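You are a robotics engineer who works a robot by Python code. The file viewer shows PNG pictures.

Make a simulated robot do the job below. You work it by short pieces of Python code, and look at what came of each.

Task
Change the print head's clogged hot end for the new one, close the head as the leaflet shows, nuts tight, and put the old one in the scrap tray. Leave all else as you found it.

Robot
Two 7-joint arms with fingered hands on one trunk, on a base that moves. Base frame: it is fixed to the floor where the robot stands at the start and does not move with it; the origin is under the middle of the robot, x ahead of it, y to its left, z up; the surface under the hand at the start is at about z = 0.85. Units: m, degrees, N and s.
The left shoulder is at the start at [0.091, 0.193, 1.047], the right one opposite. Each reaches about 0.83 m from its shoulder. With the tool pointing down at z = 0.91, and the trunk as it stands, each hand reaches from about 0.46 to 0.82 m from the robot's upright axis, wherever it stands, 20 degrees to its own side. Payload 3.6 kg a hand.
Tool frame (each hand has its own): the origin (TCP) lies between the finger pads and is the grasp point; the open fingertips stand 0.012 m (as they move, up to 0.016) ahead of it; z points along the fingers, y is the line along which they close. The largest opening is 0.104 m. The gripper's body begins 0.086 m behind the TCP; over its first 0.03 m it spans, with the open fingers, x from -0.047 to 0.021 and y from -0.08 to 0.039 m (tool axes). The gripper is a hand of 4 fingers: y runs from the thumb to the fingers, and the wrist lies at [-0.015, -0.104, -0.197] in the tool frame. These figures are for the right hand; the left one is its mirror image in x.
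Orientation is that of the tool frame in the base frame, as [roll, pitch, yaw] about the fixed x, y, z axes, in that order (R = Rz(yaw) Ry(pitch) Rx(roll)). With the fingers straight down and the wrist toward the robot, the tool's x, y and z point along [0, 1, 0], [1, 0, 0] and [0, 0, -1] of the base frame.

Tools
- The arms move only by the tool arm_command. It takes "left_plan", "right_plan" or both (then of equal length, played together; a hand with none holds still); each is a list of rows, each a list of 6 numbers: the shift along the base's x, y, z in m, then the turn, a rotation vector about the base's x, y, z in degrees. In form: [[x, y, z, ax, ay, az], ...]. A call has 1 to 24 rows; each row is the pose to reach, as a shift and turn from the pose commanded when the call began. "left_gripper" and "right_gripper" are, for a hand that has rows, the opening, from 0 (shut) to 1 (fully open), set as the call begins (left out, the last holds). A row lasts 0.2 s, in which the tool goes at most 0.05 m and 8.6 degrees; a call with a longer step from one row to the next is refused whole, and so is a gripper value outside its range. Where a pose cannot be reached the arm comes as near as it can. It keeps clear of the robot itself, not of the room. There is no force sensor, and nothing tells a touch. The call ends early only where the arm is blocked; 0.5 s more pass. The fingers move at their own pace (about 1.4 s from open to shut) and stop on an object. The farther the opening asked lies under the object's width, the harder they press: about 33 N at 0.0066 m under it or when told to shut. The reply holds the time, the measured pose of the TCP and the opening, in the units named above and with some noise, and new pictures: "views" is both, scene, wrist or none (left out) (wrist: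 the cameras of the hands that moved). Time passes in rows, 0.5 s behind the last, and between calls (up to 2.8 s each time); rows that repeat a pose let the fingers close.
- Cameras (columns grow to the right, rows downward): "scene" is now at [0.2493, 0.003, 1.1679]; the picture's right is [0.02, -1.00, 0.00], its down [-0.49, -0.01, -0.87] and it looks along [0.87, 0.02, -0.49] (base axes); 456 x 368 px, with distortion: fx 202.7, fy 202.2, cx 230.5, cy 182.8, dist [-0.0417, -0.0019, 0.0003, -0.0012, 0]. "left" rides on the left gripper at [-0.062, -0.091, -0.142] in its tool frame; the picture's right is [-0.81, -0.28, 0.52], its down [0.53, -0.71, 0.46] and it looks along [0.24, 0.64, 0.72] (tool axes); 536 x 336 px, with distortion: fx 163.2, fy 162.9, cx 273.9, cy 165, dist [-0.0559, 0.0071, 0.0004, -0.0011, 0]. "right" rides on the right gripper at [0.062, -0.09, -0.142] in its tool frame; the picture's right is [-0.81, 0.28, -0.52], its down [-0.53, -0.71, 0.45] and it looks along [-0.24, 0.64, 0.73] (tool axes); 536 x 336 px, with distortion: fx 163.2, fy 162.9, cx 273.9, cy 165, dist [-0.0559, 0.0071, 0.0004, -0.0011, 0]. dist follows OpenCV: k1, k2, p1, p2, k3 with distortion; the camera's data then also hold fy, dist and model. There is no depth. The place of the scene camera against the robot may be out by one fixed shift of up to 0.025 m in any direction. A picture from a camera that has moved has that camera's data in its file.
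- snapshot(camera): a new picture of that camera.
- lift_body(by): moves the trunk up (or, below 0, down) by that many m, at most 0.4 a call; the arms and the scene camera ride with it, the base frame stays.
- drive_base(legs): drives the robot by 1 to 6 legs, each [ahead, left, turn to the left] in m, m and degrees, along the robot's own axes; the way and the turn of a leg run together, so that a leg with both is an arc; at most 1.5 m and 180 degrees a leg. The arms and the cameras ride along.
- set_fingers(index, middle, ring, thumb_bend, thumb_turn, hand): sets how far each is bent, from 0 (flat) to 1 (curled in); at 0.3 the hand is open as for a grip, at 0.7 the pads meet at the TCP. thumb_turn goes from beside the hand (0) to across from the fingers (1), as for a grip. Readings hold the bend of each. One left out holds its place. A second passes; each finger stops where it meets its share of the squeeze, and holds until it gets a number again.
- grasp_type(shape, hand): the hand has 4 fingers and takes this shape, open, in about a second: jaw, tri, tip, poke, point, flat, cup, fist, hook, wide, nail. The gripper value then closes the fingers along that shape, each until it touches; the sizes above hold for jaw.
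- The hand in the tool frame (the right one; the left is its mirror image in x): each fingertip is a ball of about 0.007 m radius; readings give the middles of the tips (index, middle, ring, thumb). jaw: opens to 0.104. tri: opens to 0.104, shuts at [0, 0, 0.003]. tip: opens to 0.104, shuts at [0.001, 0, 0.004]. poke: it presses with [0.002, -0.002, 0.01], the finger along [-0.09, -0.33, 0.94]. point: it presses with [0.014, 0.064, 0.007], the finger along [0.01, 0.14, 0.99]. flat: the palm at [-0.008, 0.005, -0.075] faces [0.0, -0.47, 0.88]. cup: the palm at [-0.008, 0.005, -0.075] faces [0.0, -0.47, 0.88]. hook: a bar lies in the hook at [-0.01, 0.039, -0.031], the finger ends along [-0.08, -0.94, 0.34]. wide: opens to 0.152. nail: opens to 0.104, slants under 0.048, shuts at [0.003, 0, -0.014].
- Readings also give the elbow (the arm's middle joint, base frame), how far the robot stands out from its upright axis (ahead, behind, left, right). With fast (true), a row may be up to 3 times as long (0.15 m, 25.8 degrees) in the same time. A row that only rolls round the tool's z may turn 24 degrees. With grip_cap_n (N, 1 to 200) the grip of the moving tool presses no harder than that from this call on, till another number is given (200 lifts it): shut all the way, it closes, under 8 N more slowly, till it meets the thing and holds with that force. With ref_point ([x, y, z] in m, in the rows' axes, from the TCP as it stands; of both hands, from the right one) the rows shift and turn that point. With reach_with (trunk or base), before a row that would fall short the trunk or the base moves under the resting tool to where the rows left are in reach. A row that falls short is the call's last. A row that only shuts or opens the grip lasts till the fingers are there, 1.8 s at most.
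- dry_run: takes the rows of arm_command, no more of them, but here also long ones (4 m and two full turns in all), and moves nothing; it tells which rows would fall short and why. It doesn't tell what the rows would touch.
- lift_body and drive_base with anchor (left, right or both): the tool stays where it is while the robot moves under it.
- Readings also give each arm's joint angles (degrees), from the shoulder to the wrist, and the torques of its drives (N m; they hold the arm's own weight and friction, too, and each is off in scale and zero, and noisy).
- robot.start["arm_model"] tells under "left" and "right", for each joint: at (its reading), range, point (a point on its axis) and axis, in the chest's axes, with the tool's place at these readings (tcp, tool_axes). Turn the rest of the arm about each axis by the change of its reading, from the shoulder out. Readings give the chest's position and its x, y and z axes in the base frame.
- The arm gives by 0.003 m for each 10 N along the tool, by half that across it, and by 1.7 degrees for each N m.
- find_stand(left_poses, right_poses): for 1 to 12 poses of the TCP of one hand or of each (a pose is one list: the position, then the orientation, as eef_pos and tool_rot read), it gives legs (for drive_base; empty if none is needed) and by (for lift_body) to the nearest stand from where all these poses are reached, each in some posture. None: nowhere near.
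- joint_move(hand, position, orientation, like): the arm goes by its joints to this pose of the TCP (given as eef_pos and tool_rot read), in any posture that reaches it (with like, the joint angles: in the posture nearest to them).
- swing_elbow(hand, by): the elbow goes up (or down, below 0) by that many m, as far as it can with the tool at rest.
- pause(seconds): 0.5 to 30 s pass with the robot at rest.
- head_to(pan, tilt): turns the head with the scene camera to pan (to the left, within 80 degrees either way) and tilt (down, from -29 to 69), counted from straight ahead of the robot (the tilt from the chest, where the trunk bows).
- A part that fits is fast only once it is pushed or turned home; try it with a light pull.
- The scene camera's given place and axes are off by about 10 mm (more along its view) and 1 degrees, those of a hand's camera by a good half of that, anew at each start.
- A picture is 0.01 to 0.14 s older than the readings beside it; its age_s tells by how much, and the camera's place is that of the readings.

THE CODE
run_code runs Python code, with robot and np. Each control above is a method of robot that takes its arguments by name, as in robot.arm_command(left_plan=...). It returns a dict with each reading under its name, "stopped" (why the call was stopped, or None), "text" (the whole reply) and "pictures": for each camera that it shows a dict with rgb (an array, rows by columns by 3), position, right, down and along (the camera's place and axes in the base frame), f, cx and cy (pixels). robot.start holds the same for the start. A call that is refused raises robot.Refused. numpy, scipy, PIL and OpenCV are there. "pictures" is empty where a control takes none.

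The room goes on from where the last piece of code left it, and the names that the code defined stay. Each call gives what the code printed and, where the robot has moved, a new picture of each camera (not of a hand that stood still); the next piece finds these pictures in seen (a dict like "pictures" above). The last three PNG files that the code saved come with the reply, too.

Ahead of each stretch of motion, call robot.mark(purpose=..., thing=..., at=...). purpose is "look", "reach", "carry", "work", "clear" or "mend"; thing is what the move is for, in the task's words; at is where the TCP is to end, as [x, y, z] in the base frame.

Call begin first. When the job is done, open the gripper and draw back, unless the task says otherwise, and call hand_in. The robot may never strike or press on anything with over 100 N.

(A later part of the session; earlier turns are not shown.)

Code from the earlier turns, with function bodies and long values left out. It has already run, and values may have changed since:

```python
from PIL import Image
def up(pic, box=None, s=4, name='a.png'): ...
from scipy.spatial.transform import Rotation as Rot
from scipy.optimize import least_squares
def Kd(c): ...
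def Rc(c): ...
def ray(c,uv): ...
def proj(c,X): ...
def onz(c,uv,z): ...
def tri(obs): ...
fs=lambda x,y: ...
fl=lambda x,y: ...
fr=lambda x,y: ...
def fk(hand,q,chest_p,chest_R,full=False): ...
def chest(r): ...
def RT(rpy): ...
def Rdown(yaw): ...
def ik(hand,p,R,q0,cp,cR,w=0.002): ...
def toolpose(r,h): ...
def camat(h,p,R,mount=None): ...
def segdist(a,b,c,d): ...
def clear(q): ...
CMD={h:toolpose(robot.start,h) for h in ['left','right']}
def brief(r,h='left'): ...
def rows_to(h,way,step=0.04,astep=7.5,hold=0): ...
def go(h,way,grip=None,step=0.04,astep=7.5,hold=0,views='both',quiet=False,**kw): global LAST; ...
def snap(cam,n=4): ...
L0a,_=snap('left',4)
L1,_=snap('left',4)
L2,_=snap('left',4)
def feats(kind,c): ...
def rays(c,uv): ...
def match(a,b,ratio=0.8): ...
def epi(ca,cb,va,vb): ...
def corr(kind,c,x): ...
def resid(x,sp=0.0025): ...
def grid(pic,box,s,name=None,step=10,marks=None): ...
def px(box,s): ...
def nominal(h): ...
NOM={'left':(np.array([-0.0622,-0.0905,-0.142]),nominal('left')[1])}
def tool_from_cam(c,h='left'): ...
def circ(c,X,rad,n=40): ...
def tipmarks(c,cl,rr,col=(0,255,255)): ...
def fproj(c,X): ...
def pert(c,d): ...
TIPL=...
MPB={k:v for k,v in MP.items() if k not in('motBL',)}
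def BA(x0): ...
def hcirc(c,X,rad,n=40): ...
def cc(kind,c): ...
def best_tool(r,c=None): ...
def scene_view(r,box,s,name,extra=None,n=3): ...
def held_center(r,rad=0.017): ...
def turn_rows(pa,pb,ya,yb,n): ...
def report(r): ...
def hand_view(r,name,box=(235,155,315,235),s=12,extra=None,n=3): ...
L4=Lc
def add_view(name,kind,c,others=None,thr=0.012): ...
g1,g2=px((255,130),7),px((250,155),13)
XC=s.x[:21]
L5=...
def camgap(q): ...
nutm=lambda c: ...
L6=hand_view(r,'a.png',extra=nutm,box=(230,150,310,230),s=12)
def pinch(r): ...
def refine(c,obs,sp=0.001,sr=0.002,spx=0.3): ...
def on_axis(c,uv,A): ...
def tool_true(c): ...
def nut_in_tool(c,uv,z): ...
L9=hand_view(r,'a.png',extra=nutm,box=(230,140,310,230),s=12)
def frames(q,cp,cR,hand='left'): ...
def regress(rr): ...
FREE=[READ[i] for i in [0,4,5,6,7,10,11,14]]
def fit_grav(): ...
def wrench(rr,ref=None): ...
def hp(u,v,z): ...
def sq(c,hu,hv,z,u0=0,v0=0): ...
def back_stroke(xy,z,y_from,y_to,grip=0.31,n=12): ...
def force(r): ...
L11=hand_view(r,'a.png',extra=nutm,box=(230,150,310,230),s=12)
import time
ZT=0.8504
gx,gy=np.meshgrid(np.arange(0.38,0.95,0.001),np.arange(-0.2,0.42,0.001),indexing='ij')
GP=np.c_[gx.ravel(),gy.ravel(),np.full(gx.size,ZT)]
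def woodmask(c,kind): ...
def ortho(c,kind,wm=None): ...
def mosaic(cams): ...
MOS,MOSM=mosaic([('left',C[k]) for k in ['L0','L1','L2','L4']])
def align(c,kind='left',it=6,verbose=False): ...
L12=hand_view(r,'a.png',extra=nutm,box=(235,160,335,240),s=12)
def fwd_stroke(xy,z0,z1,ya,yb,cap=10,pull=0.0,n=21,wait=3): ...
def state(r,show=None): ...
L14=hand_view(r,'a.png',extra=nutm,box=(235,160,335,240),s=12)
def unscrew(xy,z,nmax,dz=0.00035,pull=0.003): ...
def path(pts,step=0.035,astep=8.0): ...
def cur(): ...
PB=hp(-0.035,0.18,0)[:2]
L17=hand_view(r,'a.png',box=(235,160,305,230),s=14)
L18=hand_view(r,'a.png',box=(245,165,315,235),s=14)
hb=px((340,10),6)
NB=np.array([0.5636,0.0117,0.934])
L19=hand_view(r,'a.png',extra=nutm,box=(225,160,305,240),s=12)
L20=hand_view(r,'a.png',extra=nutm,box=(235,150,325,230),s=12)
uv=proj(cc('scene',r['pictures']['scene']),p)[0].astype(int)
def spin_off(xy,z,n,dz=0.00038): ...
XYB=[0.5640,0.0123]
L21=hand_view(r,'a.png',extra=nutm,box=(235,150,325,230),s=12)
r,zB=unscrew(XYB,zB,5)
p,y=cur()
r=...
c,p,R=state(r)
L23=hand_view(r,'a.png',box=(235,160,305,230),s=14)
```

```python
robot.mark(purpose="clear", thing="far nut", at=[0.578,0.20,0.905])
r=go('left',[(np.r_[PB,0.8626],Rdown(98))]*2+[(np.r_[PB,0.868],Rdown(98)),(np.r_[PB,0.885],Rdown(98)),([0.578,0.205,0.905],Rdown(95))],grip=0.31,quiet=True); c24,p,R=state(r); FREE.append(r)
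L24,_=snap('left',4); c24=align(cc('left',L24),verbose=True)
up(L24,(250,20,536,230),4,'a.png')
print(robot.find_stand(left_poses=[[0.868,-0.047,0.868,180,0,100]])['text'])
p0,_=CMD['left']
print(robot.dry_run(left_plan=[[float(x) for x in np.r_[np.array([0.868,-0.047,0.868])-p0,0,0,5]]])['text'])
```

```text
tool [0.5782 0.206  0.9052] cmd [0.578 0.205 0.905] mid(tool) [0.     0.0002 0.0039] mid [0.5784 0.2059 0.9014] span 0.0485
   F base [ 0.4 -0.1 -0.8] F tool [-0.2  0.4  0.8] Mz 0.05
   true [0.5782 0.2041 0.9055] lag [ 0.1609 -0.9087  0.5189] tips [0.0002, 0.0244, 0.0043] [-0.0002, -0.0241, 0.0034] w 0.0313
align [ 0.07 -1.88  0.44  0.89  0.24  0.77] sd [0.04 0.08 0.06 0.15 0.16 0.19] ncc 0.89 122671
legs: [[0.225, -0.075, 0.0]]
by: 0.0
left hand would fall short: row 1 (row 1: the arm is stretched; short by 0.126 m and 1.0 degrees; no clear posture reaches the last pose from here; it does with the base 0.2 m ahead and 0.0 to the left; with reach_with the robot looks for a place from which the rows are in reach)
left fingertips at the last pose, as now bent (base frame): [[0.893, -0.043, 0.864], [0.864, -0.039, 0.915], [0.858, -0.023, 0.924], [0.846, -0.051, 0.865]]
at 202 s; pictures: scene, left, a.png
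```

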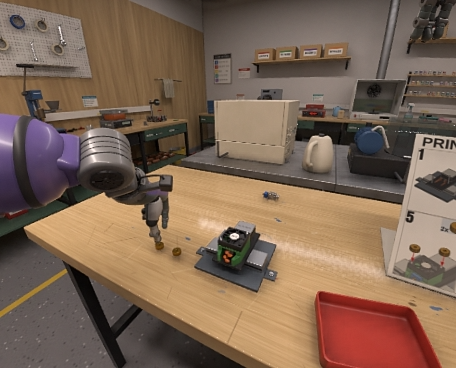

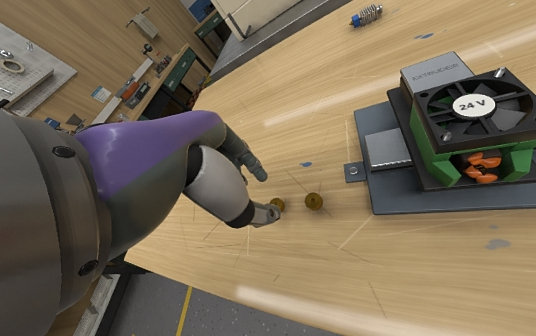

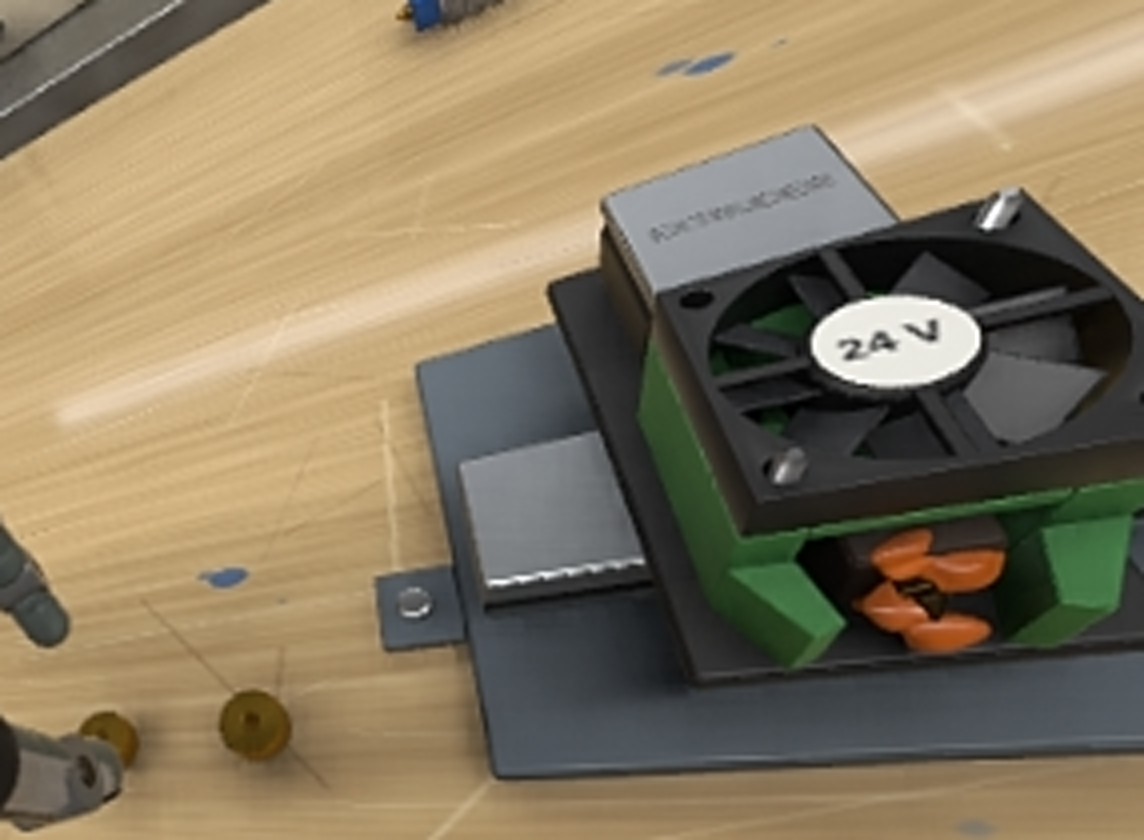

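```python
t0=time.time()
ALL={'L0':L0a,'L1':L1,'L2':L2,'L4':L4,'L5':L5,'L6':L6,'L9':L9,'L11':L11,'L12':L12,'L14':L14,'L17':L17,'L18':L18,'L19':L19,'L20':L20,'L21':L21,'L23':L23,'L24':L24}
AL={k:cc('left',v) for k,v in ALL.items()}
def loo_round():
    global MOS,MOSM
    HW={}
    for k,c in AL.items():
        H,m=ortho(c,'left'); d=np.linalg.norm(GP-c['position'],axis=1).reshape(gx.shape); HW[k]=(H,m/(d+0.1)**4)
    A=sum(H*w for H,w in HW.values()); W=sum(w for H,w in HW.values()); new={}
    for k in AL:
        H,w=HW[k]; W2=W-w; MOS=((A-H*w)/np.maximum(W2,1e-6)).astype(np.float32); MOSM=W2>1e-3
        new[k]=align(AL[k],it=3)
    MOS=(A/np.maximum(W,1e-6)).astype(np.float32); MOSM=W>1e-3
    return new
def fit_mount(AL):
    ks=list(AL)
    def G(c,g):
        Rz=Rot.from_rotvec([0,0,g[2]]).as_matrix(); o=np.array([0.55,0.04,ZT]); R=Rz@Rc(c); d=dict(c)
        d.update(position=o+(1+g[3])*Rz@(c['position']-o)+[g[0],g[1],0],right=R[:,0],down=R[:,1],along=R[:,2]); return d
    def f(z):
        x=XC.copy(); x[:6]=z[:6]; out=[]
        for k in ks:
            a=G(AL[k],z[6:]); b=corr('left',ALL[k],x)
            out+=[(a['position']-b['position'])/0.0005,Rot.from_matrix(Rc(a)@Rc(b).T).as_rotvec()/0.0015]
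        return np.concatenate(out)
    s=least_squares(f,np.r_[XC[:6],0,0,0,0],x_scale=0.001)
    return s,{k:G(AL[k],s.x[6:]) for k in ks}
for it in range(4):
    AL=loo_round(); s,AL=fit_mount(AL); print((s.x*1000).round(2),np.sqrt((s.fun**2).mean()).round(2))
print((s.fun.reshape(-1,6)*[.5,.5,.5,1.5,1.5,1.5]).round(1),list(AL),XC[:6]*1000,time.time()-t0)
print('in tool axes',NOM['left'][1]@(s.x[:3]-XC[:3])*1000)
```

```text
[ 7.13  4.67  2.94 -4.45  5.45 -3.1   0.48 -0.48  5.47  5.46] 1.24
[ 6.91  4.67  2.6  -4.34  6.06 -2.78 -0.08 -0.02 -0.43  0.99] 1.06
[ 6.89  4.61  2.44 -4.65  5.97 -3.18 -0.02 -0.05  0.53  0.49] 1.08
[ 6.88  4.6   2.36 -4.76  5.96 -3.31 -0.02 -0.02  0.19  0.16] 1.08
[[-0.8  0.1 -1.  -0.7 -0.6  0.1]
 [ 0.6  1.1  0.8 -1.5  0.9  0.3]
 [ 0.4 -0.4  0.4 -1.5 -0.9  0.5]
 [ 0.2  0.6 -0.1 -0.4 -0.2  0.3]
 [ 1.3  0.  -0.3 -0.9  0.6  1.6]
 [-0.3  0.9 -0.2  0.8 -0.7  1.1]
 [-0.4 -0.5 -0.  -0.7  1.6  0.3]
 [-0.1  0.3 -1.  -1.6 -1.3  0.8]
 [ 0.1  0.4  0.9  0.7  0.9 -1.4]
 [-0.1  0.6 -1.  -1.5  0.8 -4.9]
 [-0.3 -0.1  1.  -1.6  1.1  0. ]
 [ 0.1 -0.8  0.4 -1.   0.1 -1.1]
 [ 0.2 -1.6 -0.5  0.9  0.5  0.9]
 [-0.5  0.   0.2 -2.5 -0.1 -1.5]
 [-0.4 -0.9 -0.5  1.1  2.1  1.3]
 [ 0.   0.7  1.4  0.4 -0.9  0.7]
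 [-0.3 -0.5 -0.5  0.4 -1.8  1. ]] ['L0', 'L1', 'L2', 'L4', 'L5', 'L6', 'L9', 'L11', 'L12', 'L14', 'L17', 'L18', 'L19', 'L20', 'L21', 'L23', 'L24'] [ 6.9303  6.1223  4.2626 -0.0211  7.3538  1.9666] 64.33917427062988
in tool axes [-1.2346 -0.1225 -2.0956]
at 202 s; pictures: none, as the robot has not moved
```

```python
XC_old=XC.copy(); XC=XC.copy(); XC[:6]=s.x[:6]
AL=loo_round()
p,R=tool_from_cam(L24); tips=[np.array([-0.0003,0.0237,0.0039]),np.array([0,-0.0245,0.0029])]
m=[(circ(corr('left',L24,x),p+R@t,0.007),col,'line') for t in tips for x,col in [(XC,(0,255,255)),(XC_old,(255,0,0))]]
a=grid(L24,(240,155,295,230),12,marks=m)
p,R=tool_from_cam(L2); m=[(circ(corr('left',L2,x),p+R@t,0.007),col,'line') for t,_ in TIPL for x,col in [(XC,(0,255,255)),(XC_old,(255,0,0))]]
b=grid(L2,(240,155,295,230),12,marks=m)
Image.fromarray(np.hstack([a,b])).save('a.png')
grid(L24,(395,45,536,200),8,'b.png')
for k,o in MPB.items():
    ob=[(AL[v],uv) for v,uv in o.items() if v in AL]
    if len(ob)>1: print(k,tri(ob))
```

```text
nutA (array([0.5397, 0.0635, 0.9362]), [0.0003, 0.0003, 0.0001])
nutB (array([0.5644, 0.0116, 0.9353]), [0.0001, 0.0, 0.0001])
fan (array([0.5524, 0.0369, 0.9224]), [0.0001, 0.0, 0.0001, 0.0001])
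holeFR (array([0.5265, 0.0253, 0.9225]), [0.0002, 0.0002, 0.0002, 0.0001])
holeBL (array([0.5781, 0.0493, 0.9226]), [0.0002, 0.0003, 0.0005, 0.0001])
plFL (array([0.5271, 0.1204, 0.8599]), [0.0004, 0.0006, 0.0008])
plFR (array([ 0.4818, -0.0114,  0.8563]), [0.0009, 0.0005, 0.0005, 0.0002])
motBR (array([ 0.6169, -0.0078,  0.9079]), [0.0004, 0.0005, 0.0001])
stain (array([0.4789, 0.0542, 0.8505]), [0.0002, 0.0005, 0.0003, 0.0003])
tabL (array([0.5722, 0.1276, 0.8531]), [0.0006, 0.0005, 0.0002])
motBL (array([0.63  , 0.0302, 0.9084]), [0.0008, 0.0007, 0.0004])
screwR (array([ 0.5243, -0.0402,  0.8564]), [0.0002, 0.0004, 0.0006])
plBR (array([ 0.6129, -0.0588,  0.8579]), [0.0005, 0.0005, 0.0004])
plBL (array([0.6602, 0.0718, 0.8565]), [0.0007, 0.0006, 0.0006])
spotL (array([0.623 , 0.1618, 0.8505]), [0.0004, 0.0004])
at 202 s; pictures: a.png, b.png
```

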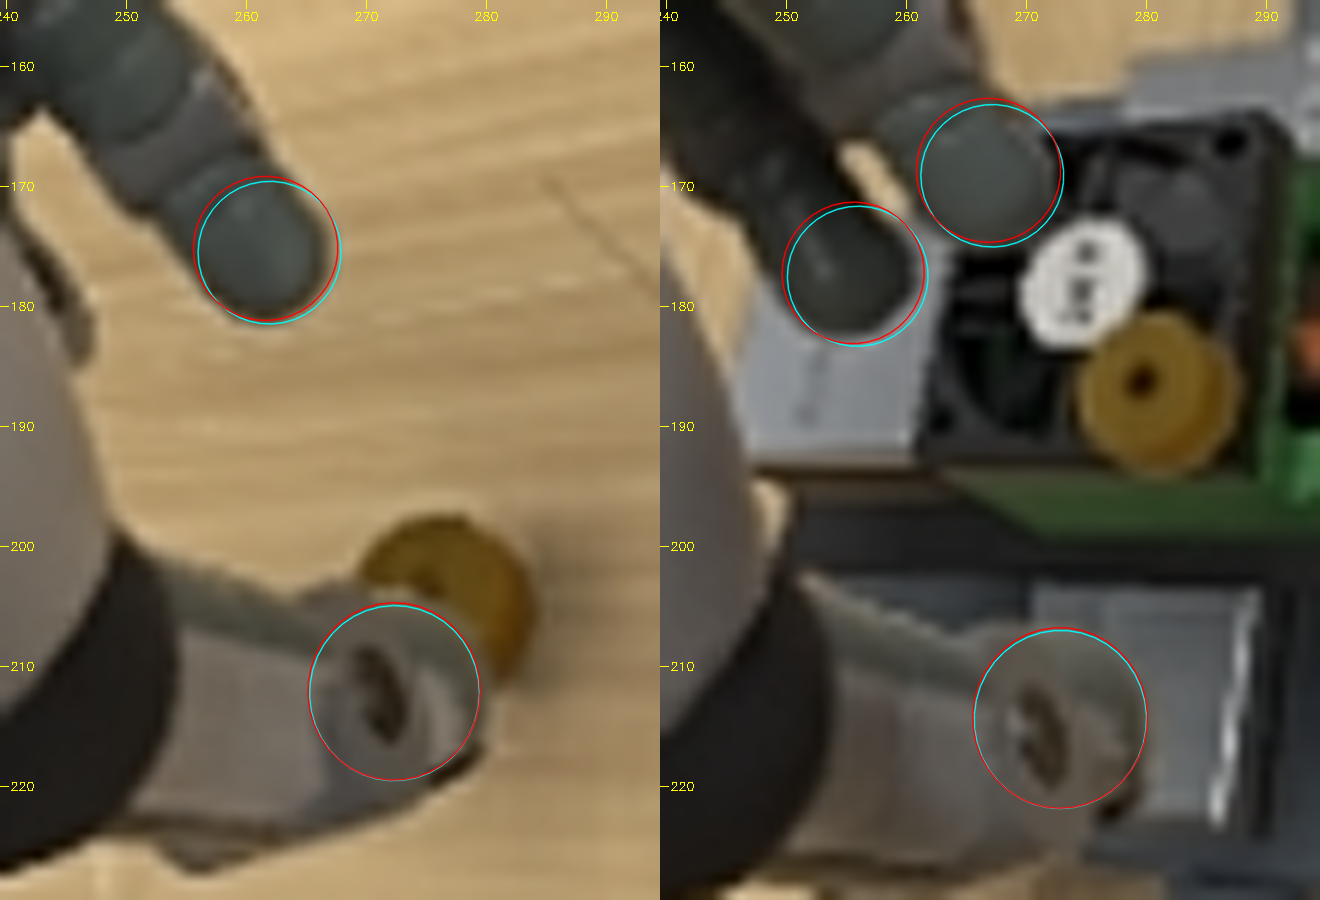

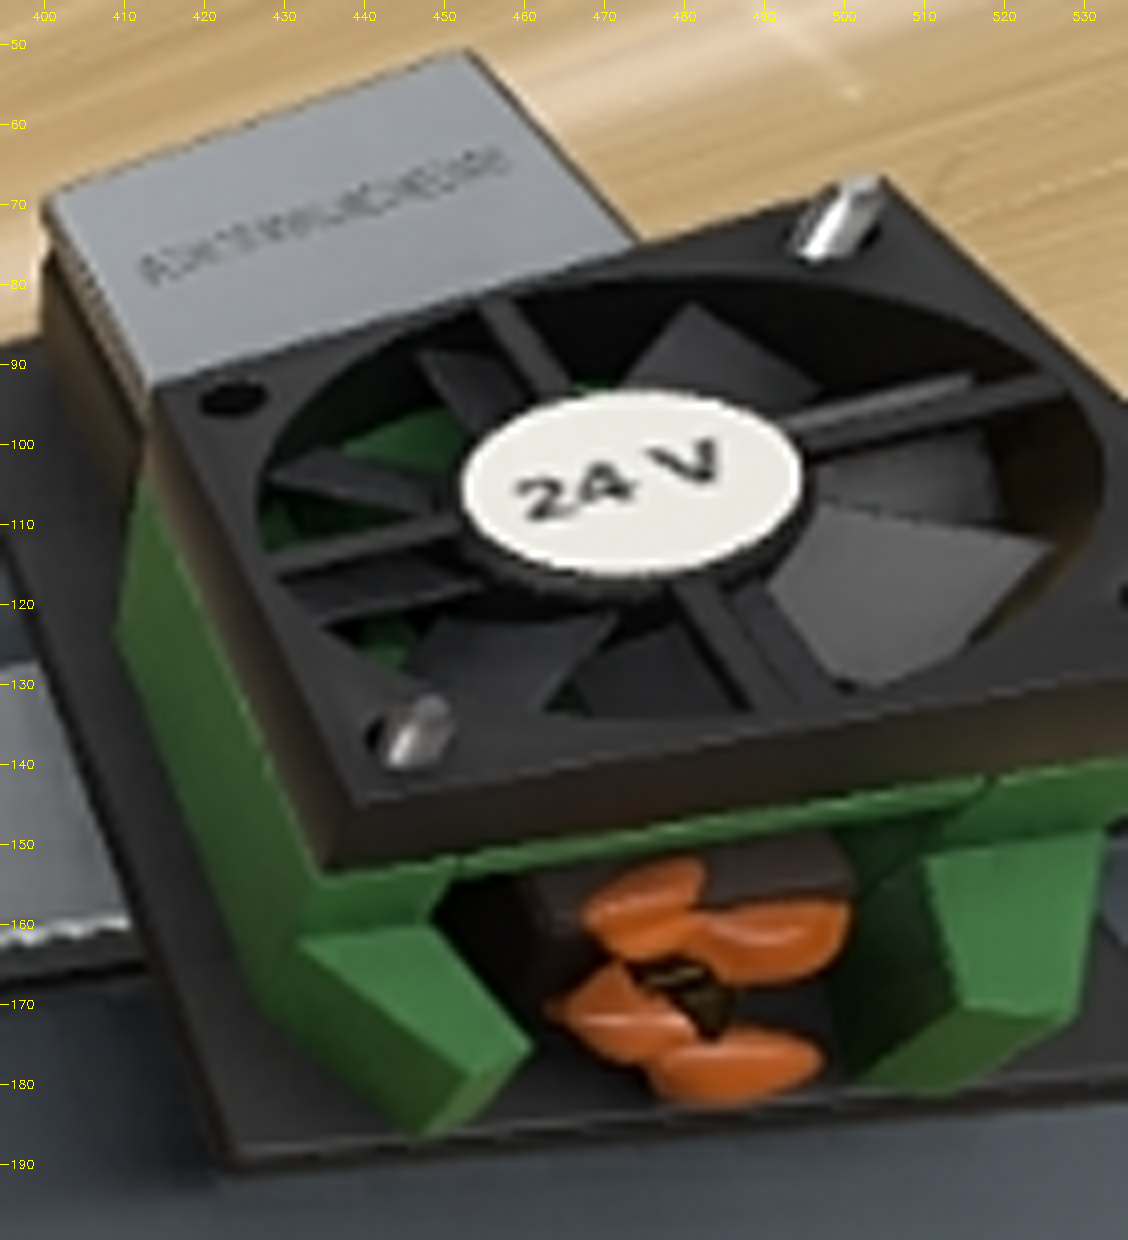

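```python
h24=px((395,45),8)
NA=np.array([0.5404,0.0628,0.935]); NB=np.array([0.5642,0.0115,0.935]); HC=np.r_[(NA[:2]+NB[:2])/2,0]
ang=np.degrees(np.arctan2(*(NA-NB)[[1,0]]))-135; print(ang)
U=np.array([np.cos(np.radians(ang)),np.sin(np.radians(ang)),0]); Vv=np.array([-U[1],U[0],0])
def uvz(X): d=np.array(X)-HC; return np.array([d@U*1000,d@Vv*1000,d[2]*1000]).round(1)
c17,c18,c24=AL['L17'],AL['L18'],AL['L24']
for n,uv in [('FL',(355,803)),('BL',(151,388)),('BR',(884,176)),('holeBL',(232,400)),('label',(632,483))]: print(n,uvz(onz(c24,h24(*uv),0.9225)))
for n,uv in [('FL',(192,740)),('FR',(969,600)),('holeFR',(845,569)),('holeBL',(181,413))]: print(n,uvz(onz(c17,hb(*uv),0.9225)))
T3=lambda a,b,c: tri([(cam,f(*uv)) for cam,f,uv in [(c17,hb,a),(c18,hb,b),(c24,h24,c)] if uv])
for n,a,b,c in [('fanFL top',(192,740),(203,820),(355,803)),('fanFL bottom',(195,810),(205,879),(322,877)),('studA tip',(246,656),(255,744),(433,707)),('carriage FL',(174,1045),(185,1084),(228,1155)),
  ('duct L top out',(205,868),(214,924),(300,941)),('duct L tip low',(311,1037),(309,1078),(425,1139)),('duct L tip top in',(363,959),(358,1015),(531,1046)),('duct R top in',(694,795),(655,874),(924,856)),('motBL',(131,268),(145,346),(42,204)),('motBR',(462,136),(454,231),(465,48)),('label',(458,475),(443,576),(632,483))]:
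    X,e=T3(a,b,c); print(n,uvz(X),e)
for n,uv in [('motFL',(401,284)),('motFR',(571,447))]: print(n,uvz(onz(AL['L4'],g1(*uv),0.9082)))
```

```text
-20.111640797227977
FL [-24.5  25.  922.5]
BL [ 25.1  25.1 922.5]
BR [ 25.1 -25.4 922.5]
holeBL [ 20.6  19.9 922.5]
label [  0.2  -0.7 922.5]
FL [-24.2  25.  922.5]
FR [-25.  -24.5 922.5]
holeFR [-20.1 -19.9 922.5]
holeBL [ 20.9  20.  922.5]
fanFL top [-24.6  25.1 922.7] [0.0002, 0.0001, 0.0]
fanFL bottom [-25.4  25.5 912.4] [0.0001, 0.0003, 0.0002]
studA tip [-20.   19.8 927.3] [0.0001, 0.0001, 0.0001]
carriage FL [-37.8  30.9 881.4] [0.0002, 0.0001, 0.0002]
duct L top out [-25.5  25.2 901.4] [0.0001, 0.0001, 0.0]
duct L tip low [-39.9  17.4 886.8] [0.0, 0.0001, 0.0001]
duct L tip top in [-37.8  13.  900.8] [0.0001, 0.0002, 0.0002]
duct R top in [-26.  -14.2 902.1] [0.0004, 0.0001, 0.0003]
motBL [ 75.6  20.5 907.9] [0.0003, 0.0001, 0.0003]
motBR [ 76.7 -20.5 908. ] [0.0001, 0.0001, 0.0001]
label [ -0.3  -0.3 922.9] [0.0002, 0.0001, 0.0001]
motFL [ 35.3  19.7 908.2]
motFR [ 35.9 -20.5 908.2]
at 202 s; pictures: none, as the robot has not moved
```

```python
YU=90+ang; YV=180+ang
robot.mark(purpose="reach", thing="fan", at=[float(HC[0]),float(HC[1]),0.923])
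r=robot.grasp_type(shape='tri',hand='left'); LAST=r
p,y=cur(); G=np.r_[HC[:2]+[0.0002,0.0005],0.9232]
r=go('left',path([(p,y),([0.574,0.18,0.94],90),([0.562,0.10,0.958],78),(G+[0,0.004,0.027],YU),(G+[0,0,0.012],YU),(G,YU)]),grip=0.62,astep=8.6,quiet=True)
c,p,R=state(r); print(uvz(p),r['left_fingertips'])
fanm=lambda c:[(sq(c,.025,.025,0.9225),(255,255,0),'line')]
L25=hand_view(r,'a.png',extra=fanm,box=(220,140,320,240),s=10)
S=scene_view(r,(205,205,265,265),16,'b.png',extra=fanm)
```

```text
tool [0.551  0.0376 0.9227] cmd [0.5525 0.0376 0.9232] mid(tool) [-0.0044  0.0002  0.0032] mid [0.5497 0.0334 0.9195] span 0.0807
   F base [ 0.8 -0.3 -1.5] F tool [-0.1  0.8  1.5] Mz -0.02
   true [0.5515 0.0367 0.9227] lag [-1.0009 -0.9323 -0.5328] tips [-0.0088, 0.0403, 0.0035] [0.0, -0.0399, 0.0029] w 0.0657
[ -0.6  -0.7 922.7] [[-0.0088, 0.0403, 0.0035], [0.0095, 0.0394, 0.0035], [0.0248, -0.0064, -0.0561], [0.0, -0.0399, 0.0029]]
at 205 s; pictures: scene, left, a.png, b.png
```

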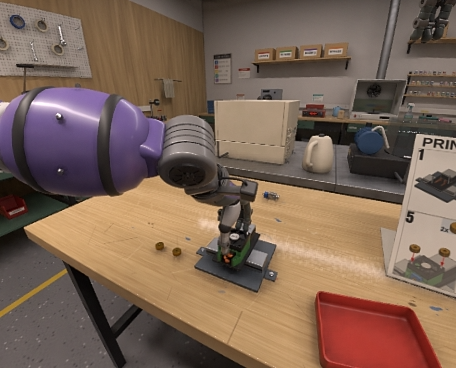

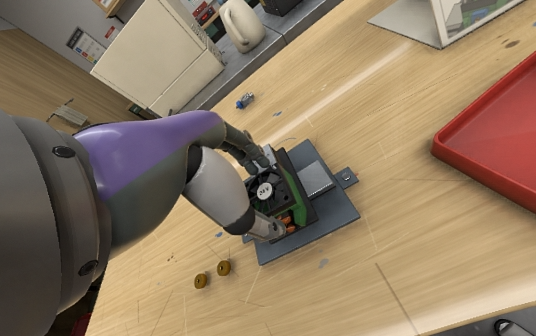

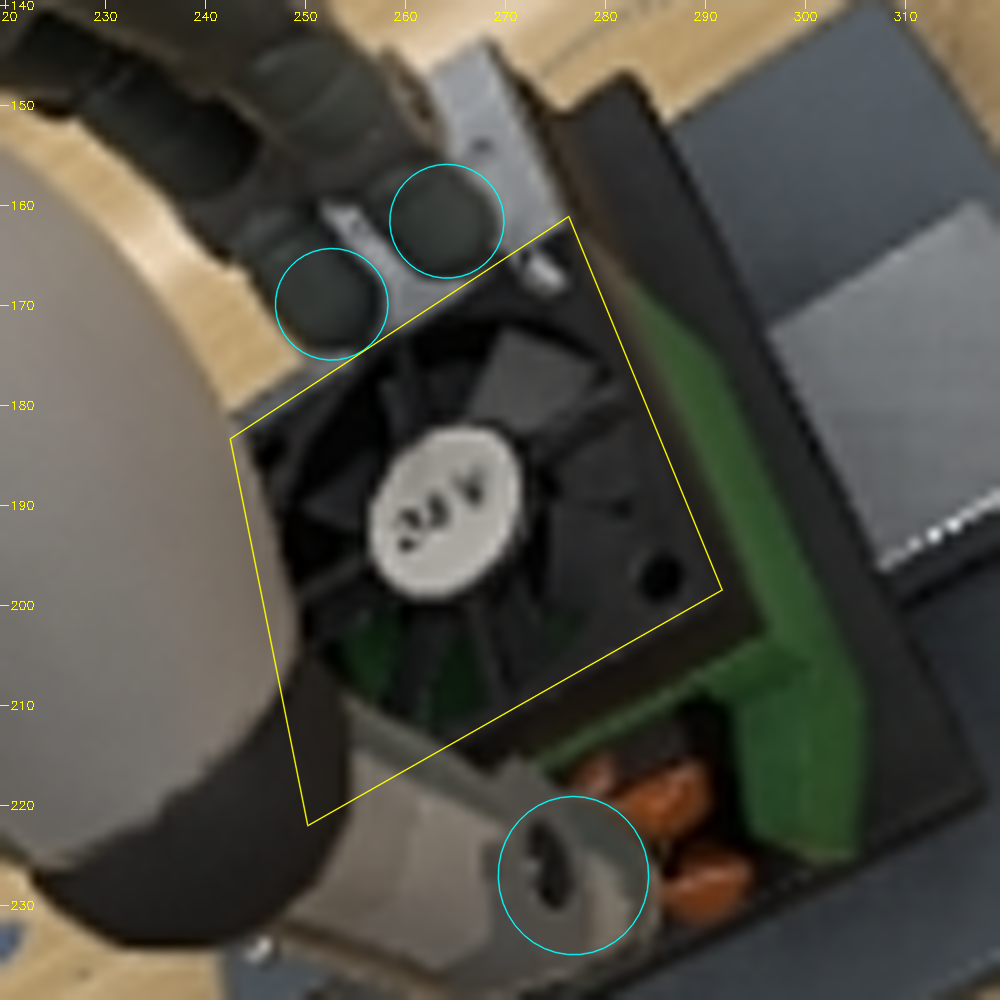

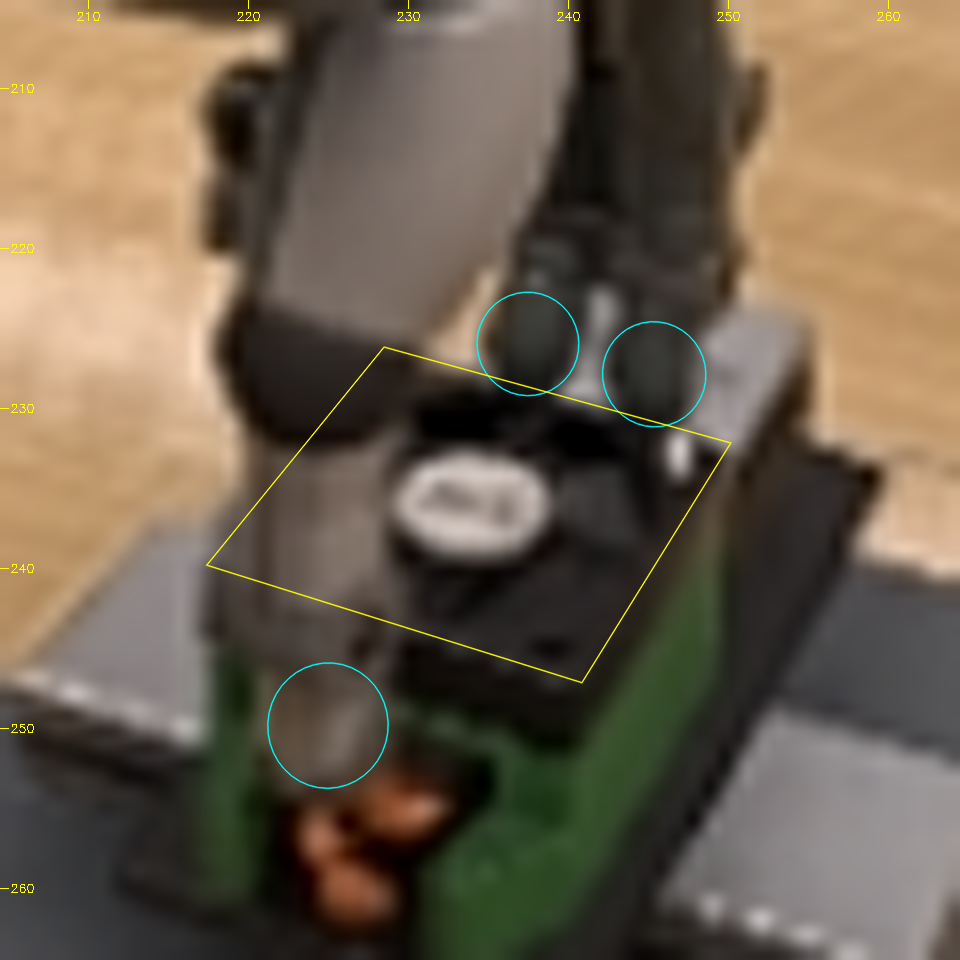

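```python
FREE.append(r); TH,res=fit_grav()
robot.mark(purpose="work", thing="fan", at=[float(G[0]),float(G[1]),0.945])
G2=G+[0.0005,0.0003,0.0003]
r=go('left',[(G2,Rdown(YU))],grip=0.0,hold=4,grip_cap_n=10,quiet=True); c26,p,R=state(r); print(uvz(p),r['left_fingertips']); L26=r['pictures']['left']; rF0=r
if r['left_grip_width']>0.04:
    r=go('left',[(G2+[0,0,0.009],Rdown(YU),0.003),(G2+[0,0,0.022],Rdown(YU),0.005)],quiet=True); c27,p,R=state(r); print(uvz(p),r['left_fingertips'])
L27=hand_view(r,'a.png',extra=fanm,box=(220,140,320,240),s=10)
S=scene_view(r,(205,195,265,265),14,'b.png',extra=fanm)
grid(L26,(220,140,320,240),10,'c.png')
```

```text
tool [0.5535 0.0375 0.9224] cmd [0.553  0.0379 0.9235] mid(tool) [-0.0052 -0.0019  0.0034] mid [0.5499 0.0333 0.9189] span 0.0616
   F base [ 0.8 -0.5 -1. ] F tool [-0.2  0.9  1. ] Mz -0.02
   true [0.5528 0.0367 0.9227] lag [-0.164  -1.2166 -0.8406] tips [-0.0096, 0.0286, 0.0037] [-0.0008, -0.0324, 0.0032] w 0.044
[  0.6  -0.2 922.7] [[-0.0096, 0.0286, 0.0037], [0.0089, 0.0289, 0.0042], [0.025, -0.0072, -0.0629], [-0.0008, -0.0324, 0.0032]]
tool [0.5544 0.0378 0.945 ] cmd [0.553  0.0379 0.9455] mid(tool) [-0.0052 -0.0019  0.0034] mid [0.5509 0.0336 0.9415] span 0.0616
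   F base [ 0.6 -0.3 -0.9] F tool [-0.1  0.6  0.9] Mz 0.03
   true [0.5534 0.0368 0.9454] lag [ 0.3502 -1.1661 -0.1258] tips [-0.0096, 0.0286, 0.0037] [-0.0008, -0.0324, 0.0032] w 0.0438
[  1.1   0.  945.4] [[-0.0096, 0.0286, 0.0037], [0.0089, 0.0289, 0.0042], [0.0254, -0.0037, -0.066], [-0.0008, -0.0324, 0.0032]]
at 209 s; pictures: scene, left, a.png, b.png, c.png
```

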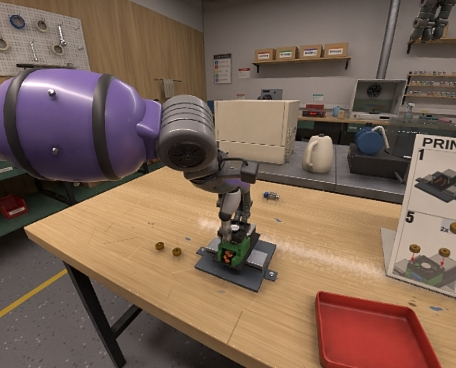

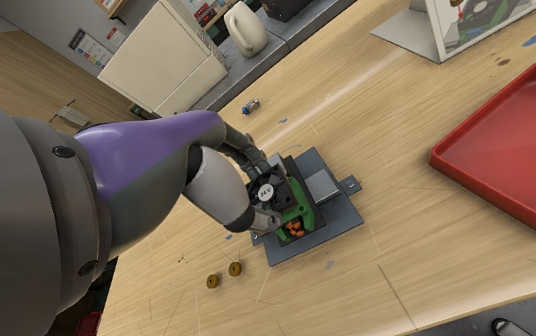

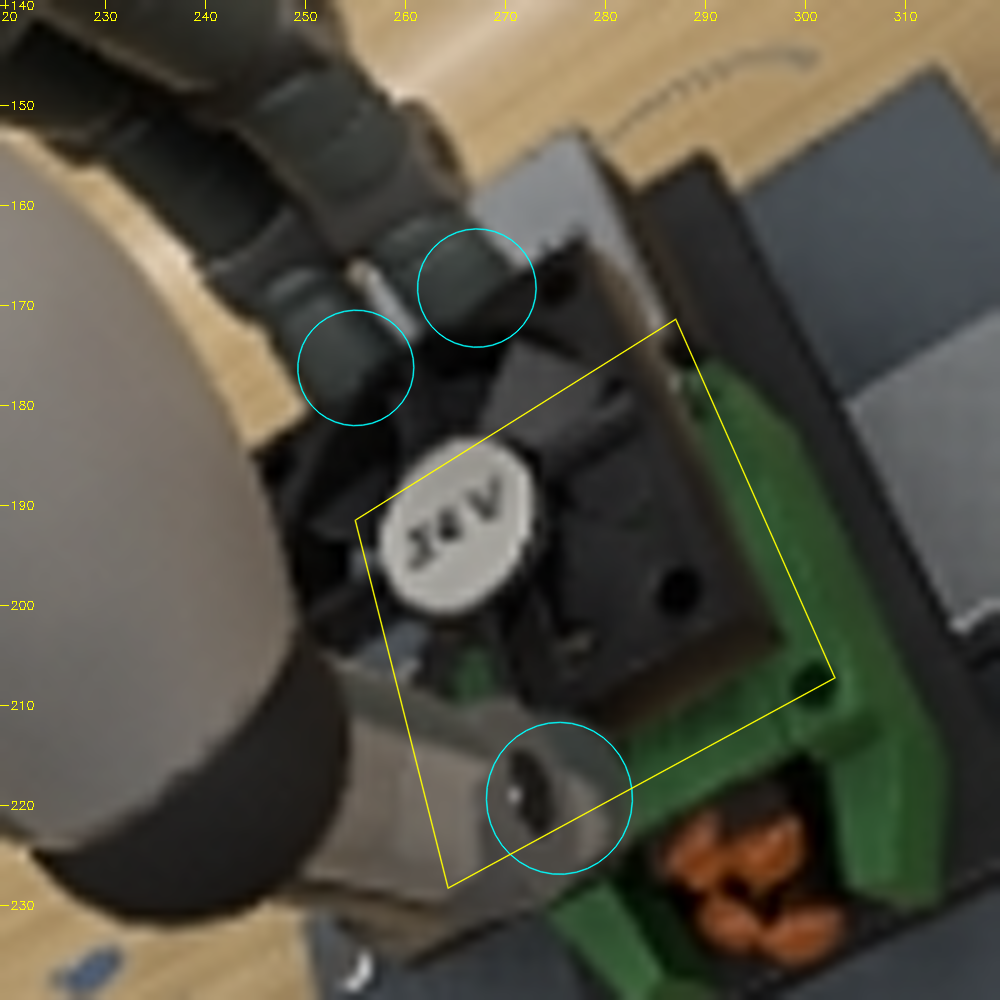

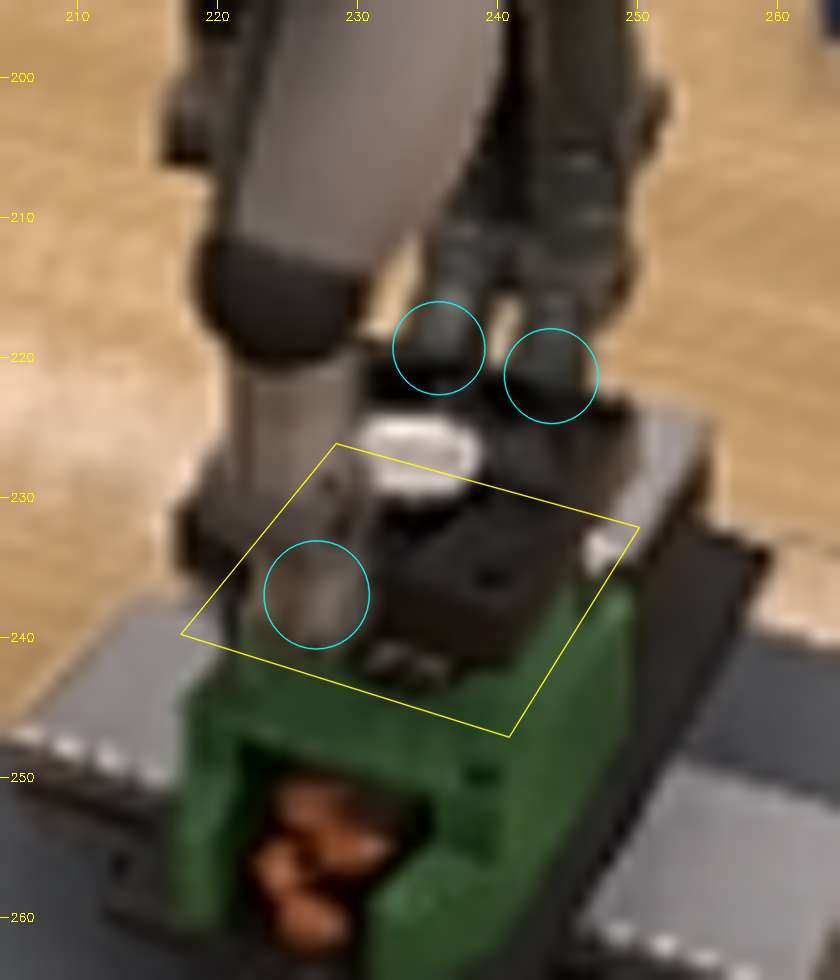

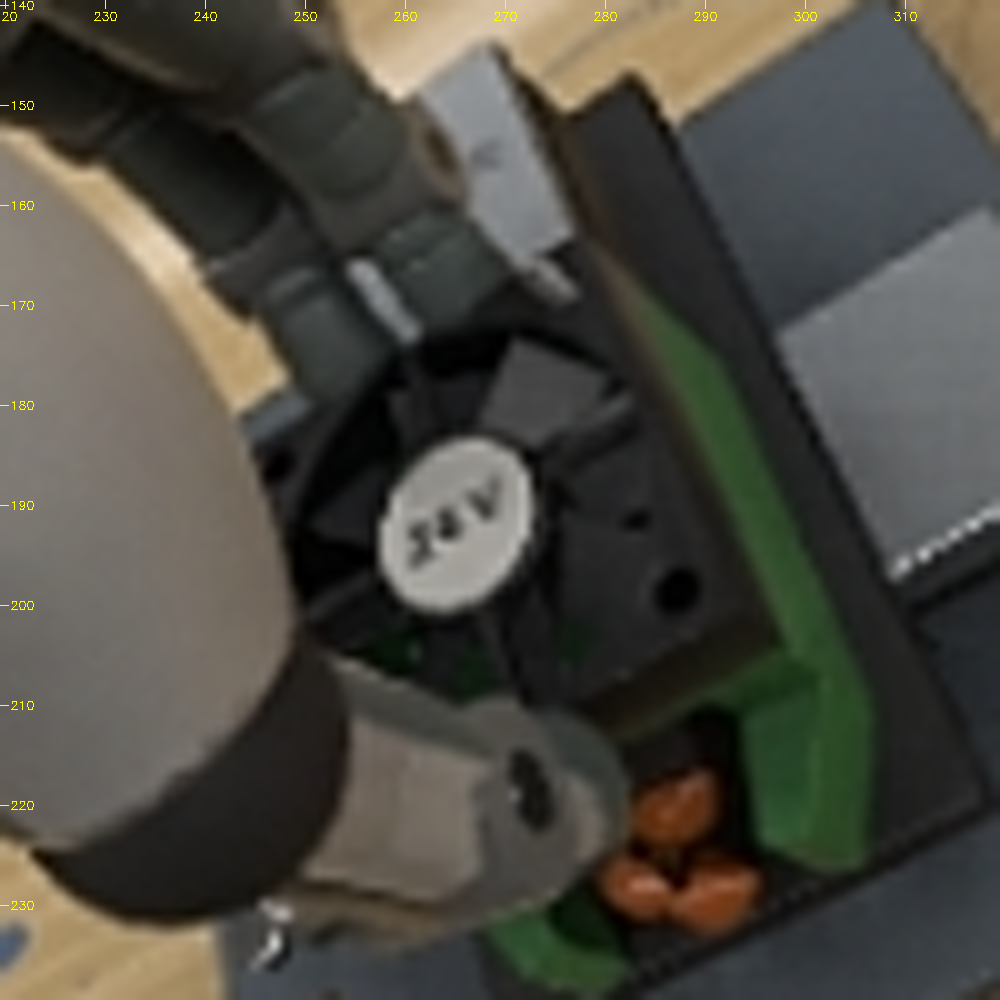

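```python
FREE.append(r); TH,res=fit_grav(); rF1=r
PF=hp(0.06,0.15,0)[:2]; print(PF)
robot.mark(purpose="carry", thing="fan", at=[float(PF[0]),float(PF[1]),0.862])
p,y=cur()
r=go('left',path([(p,y),(p+[0.025,0.04,0.006],y),(np.r_[PF-[0.012,0.014],0.92],YU),(np.r_[PF,0.885],YU),(np.r_[PF,0.870],YU),(np.r_[PF,0.8645],YU),(np.r_[PF,0.8618],YU)]),astep=8.6,quiet=True)
c28,p,R=state(r); print(uvz(p),r['left_fingertips'])
L28=hand_view(r,'a.png',box=(220,140,320,240),s=10)
uv=proj(cc('scene',r['pictures']['scene']),p)[0].astype(int)
S=scene_view(r,(uv[0]-25,uv[1]-20,uv[0]+25,uv[1]+20),20,'b.png')
up(L28,(330,60,536,336),4,'c.png')
```

```text
[0.6602 0.1574]
tool [0.6607 0.1579 0.8622] cmd [0.6602 0.1574 0.8618] mid(tool) [-0.0052 -0.0019  0.0034] mid [0.6572 0.1537 0.8587] span 0.0616
   F base [-0.4  0.4  2. ] F tool [ 0.3 -0.5 -2. ] Mz 0.04
   true [0.6609 0.1575 0.8619] lag [0.694  0.0877 0.1454] tips [-0.0096, 0.0286, 0.0037] [-0.0008, -0.0324, 0.0032] w 0.0438
[ 60.6 150.3 861.9] [[-0.0096, 0.0286, 0.0037], [0.0083, 0.0285, 0.0038], [0.0254, -0.0037, -0.066], [-0.0008, -0.0324, 0.0032]]
at 211 s; pictures: scene, left, a.png, b.png, c.png
```

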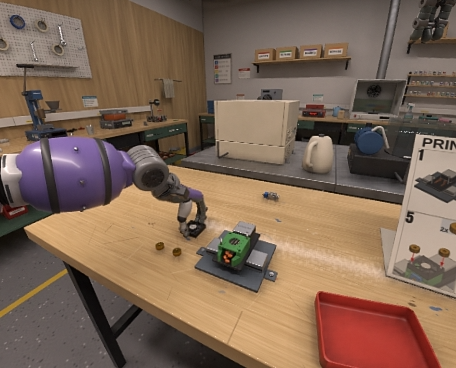

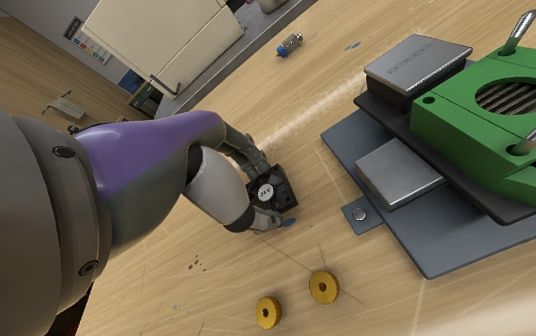

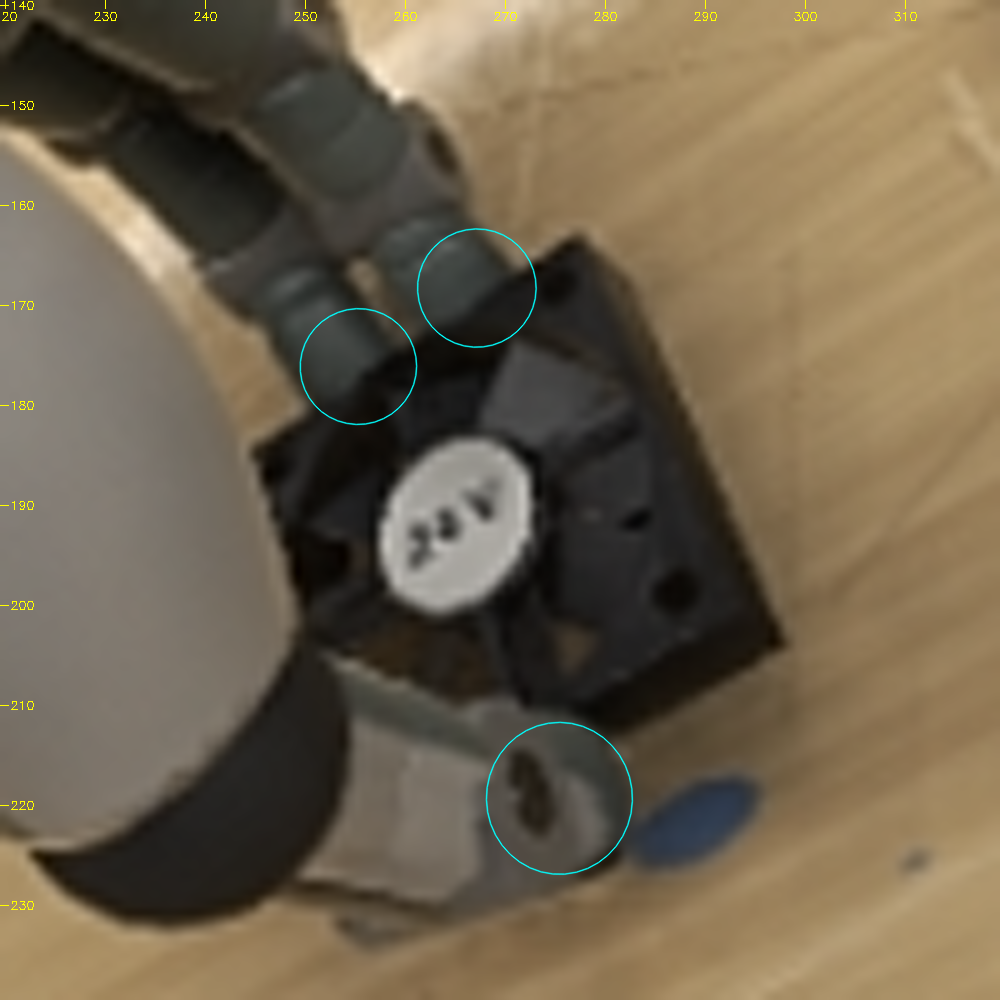

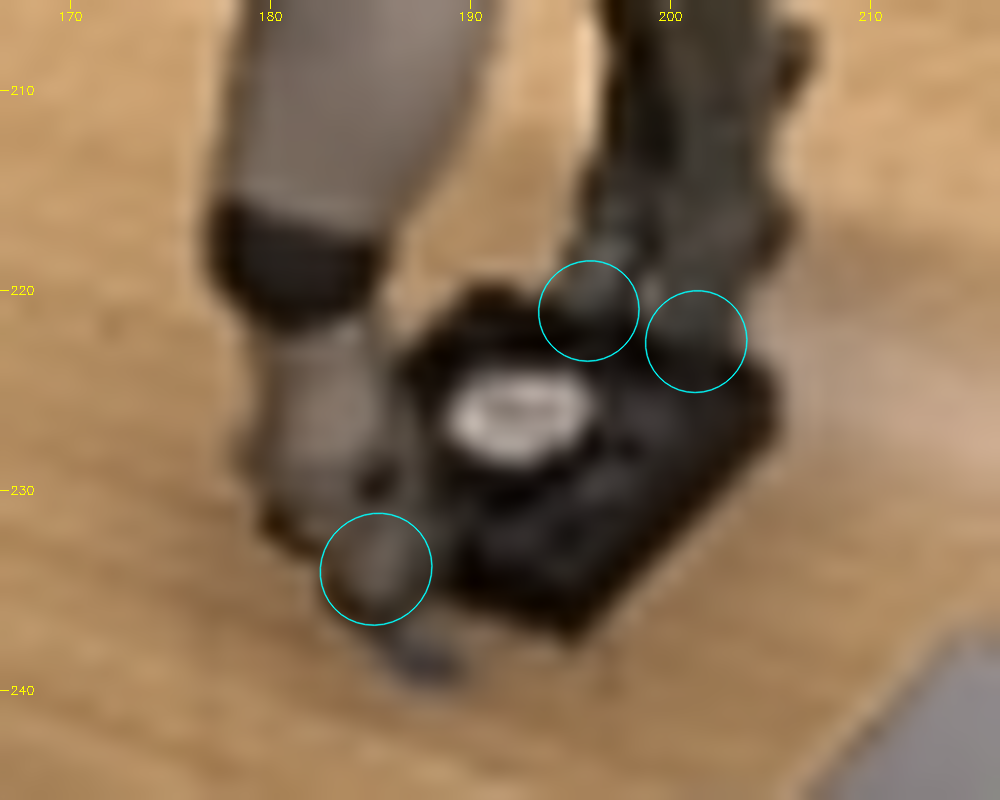

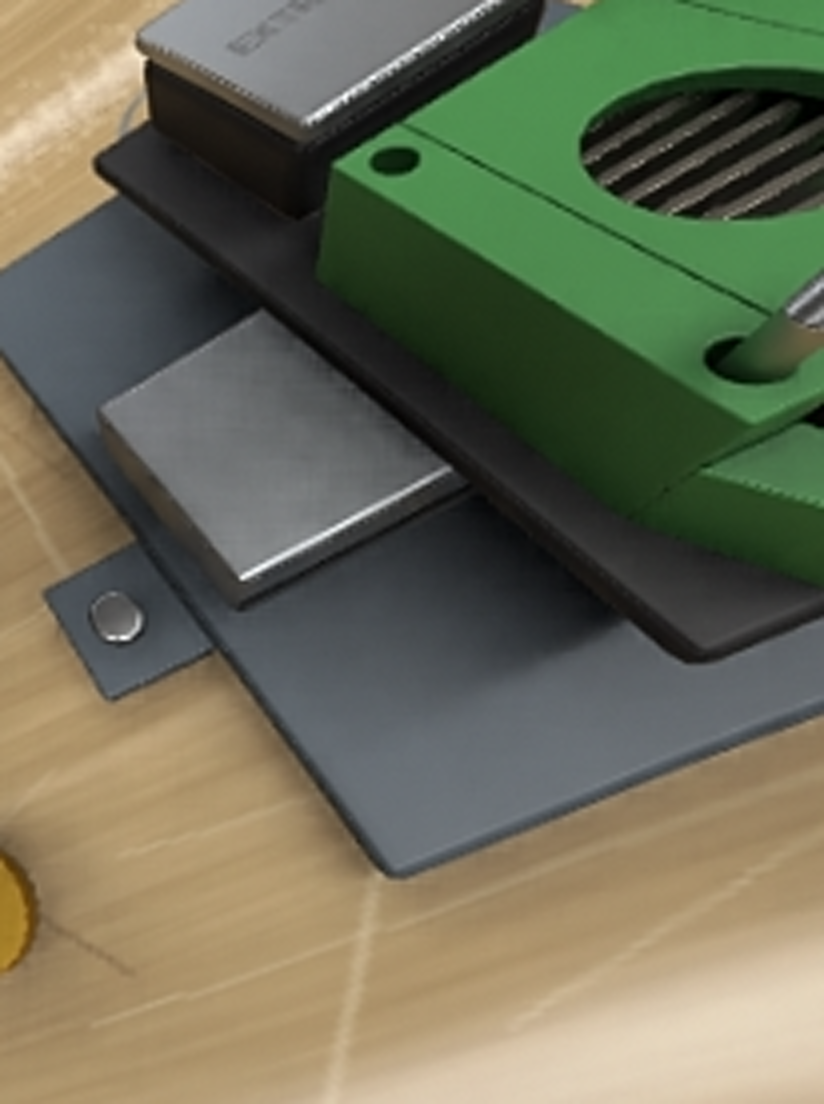

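```python
robot.mark(purpose="clear", thing="fan", at=[float(PF[0]),float(PF[1]),0.89])
r=go('left',[(np.r_[PF,0.8614],Rdown(YU))]*2+[(np.r_[PF,0.867],Rdown(YU)),(np.r_[PF,0.89],Rdown(YU))],grip=0.62,quiet=True); FREE.append(r)
L29,_=snap('left',4); c29=align(cc('left',L29),verbose=True); up(L29,(230,20,536,336),4,'c.png')
robot.mark(purpose="reach", thing="shroud", at=[float(HC[0]),float(HC[1]),0.906])
p,y=cur(); G=np.r_[HC[:2]+[0.0003,0.0006]-0.001*U[:2],0.906]
r=go('left',path([(p,y),(p+[-0.008,-0.008,0.035],y+10),([0.60,0.09,0.962],120),(G+[0.002,0.002,0.048],YV-2),(G+[0,0,0.025],YV),(G+[0,0,0.008],YV),(G,YV)]),grip=0.62,astep=8.6,quiet=True)
c30,p,R=state(r); print(uvz(p),r['left_fingertips'],Rot.from_matrix(R).as_euler('xyz',degrees=True))
shm=lambda c:[(sq(c,.025,.025,0.9125),(255,255,0),'line')]
L30=hand_view(r,'a.png',extra=shm,box=(220,140,320,240),s=10)
S=scene_view(r,(200,210,270,275),14,'b.png',extra=shm)
```

```text
align [ 0.59  0.31 -0.28  0.51  0.23  0.54] sd [0.03 0.07 0.04 0.15 0.16 0.14] ncc 0.83 122791
tool [0.5531 0.0366 0.9065] cmd [0.5517 0.0381 0.906 ] mid(tool) [-0.0046 -0.0004  0.003 ] mid [0.5573 0.0347 0.9035] span 0.0804
   F base [ 0.3 -0.3 -0.5] F tool [-0.4 -0.2  0.5] Mz 0.03
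   true [0.553  0.0364 0.9065] lag [ 1.3581 -1.6513  0.4522] tips [-0.0093, 0.0395, 0.0034] [0.0001, -0.0403, 0.0026] w 0.0652
[  0.9  -0.4 906.5] [[-0.0093, 0.0395, 0.0034], [0.0091, 0.0384, 0.0045], [0.0246, -0.0069, -0.0545], [0.0001, -0.0403, 0.0026]] [-179.7723    0.0232  160.0646]
at 217 s; pictures: scene, left, c.png, a.png, b.png
```

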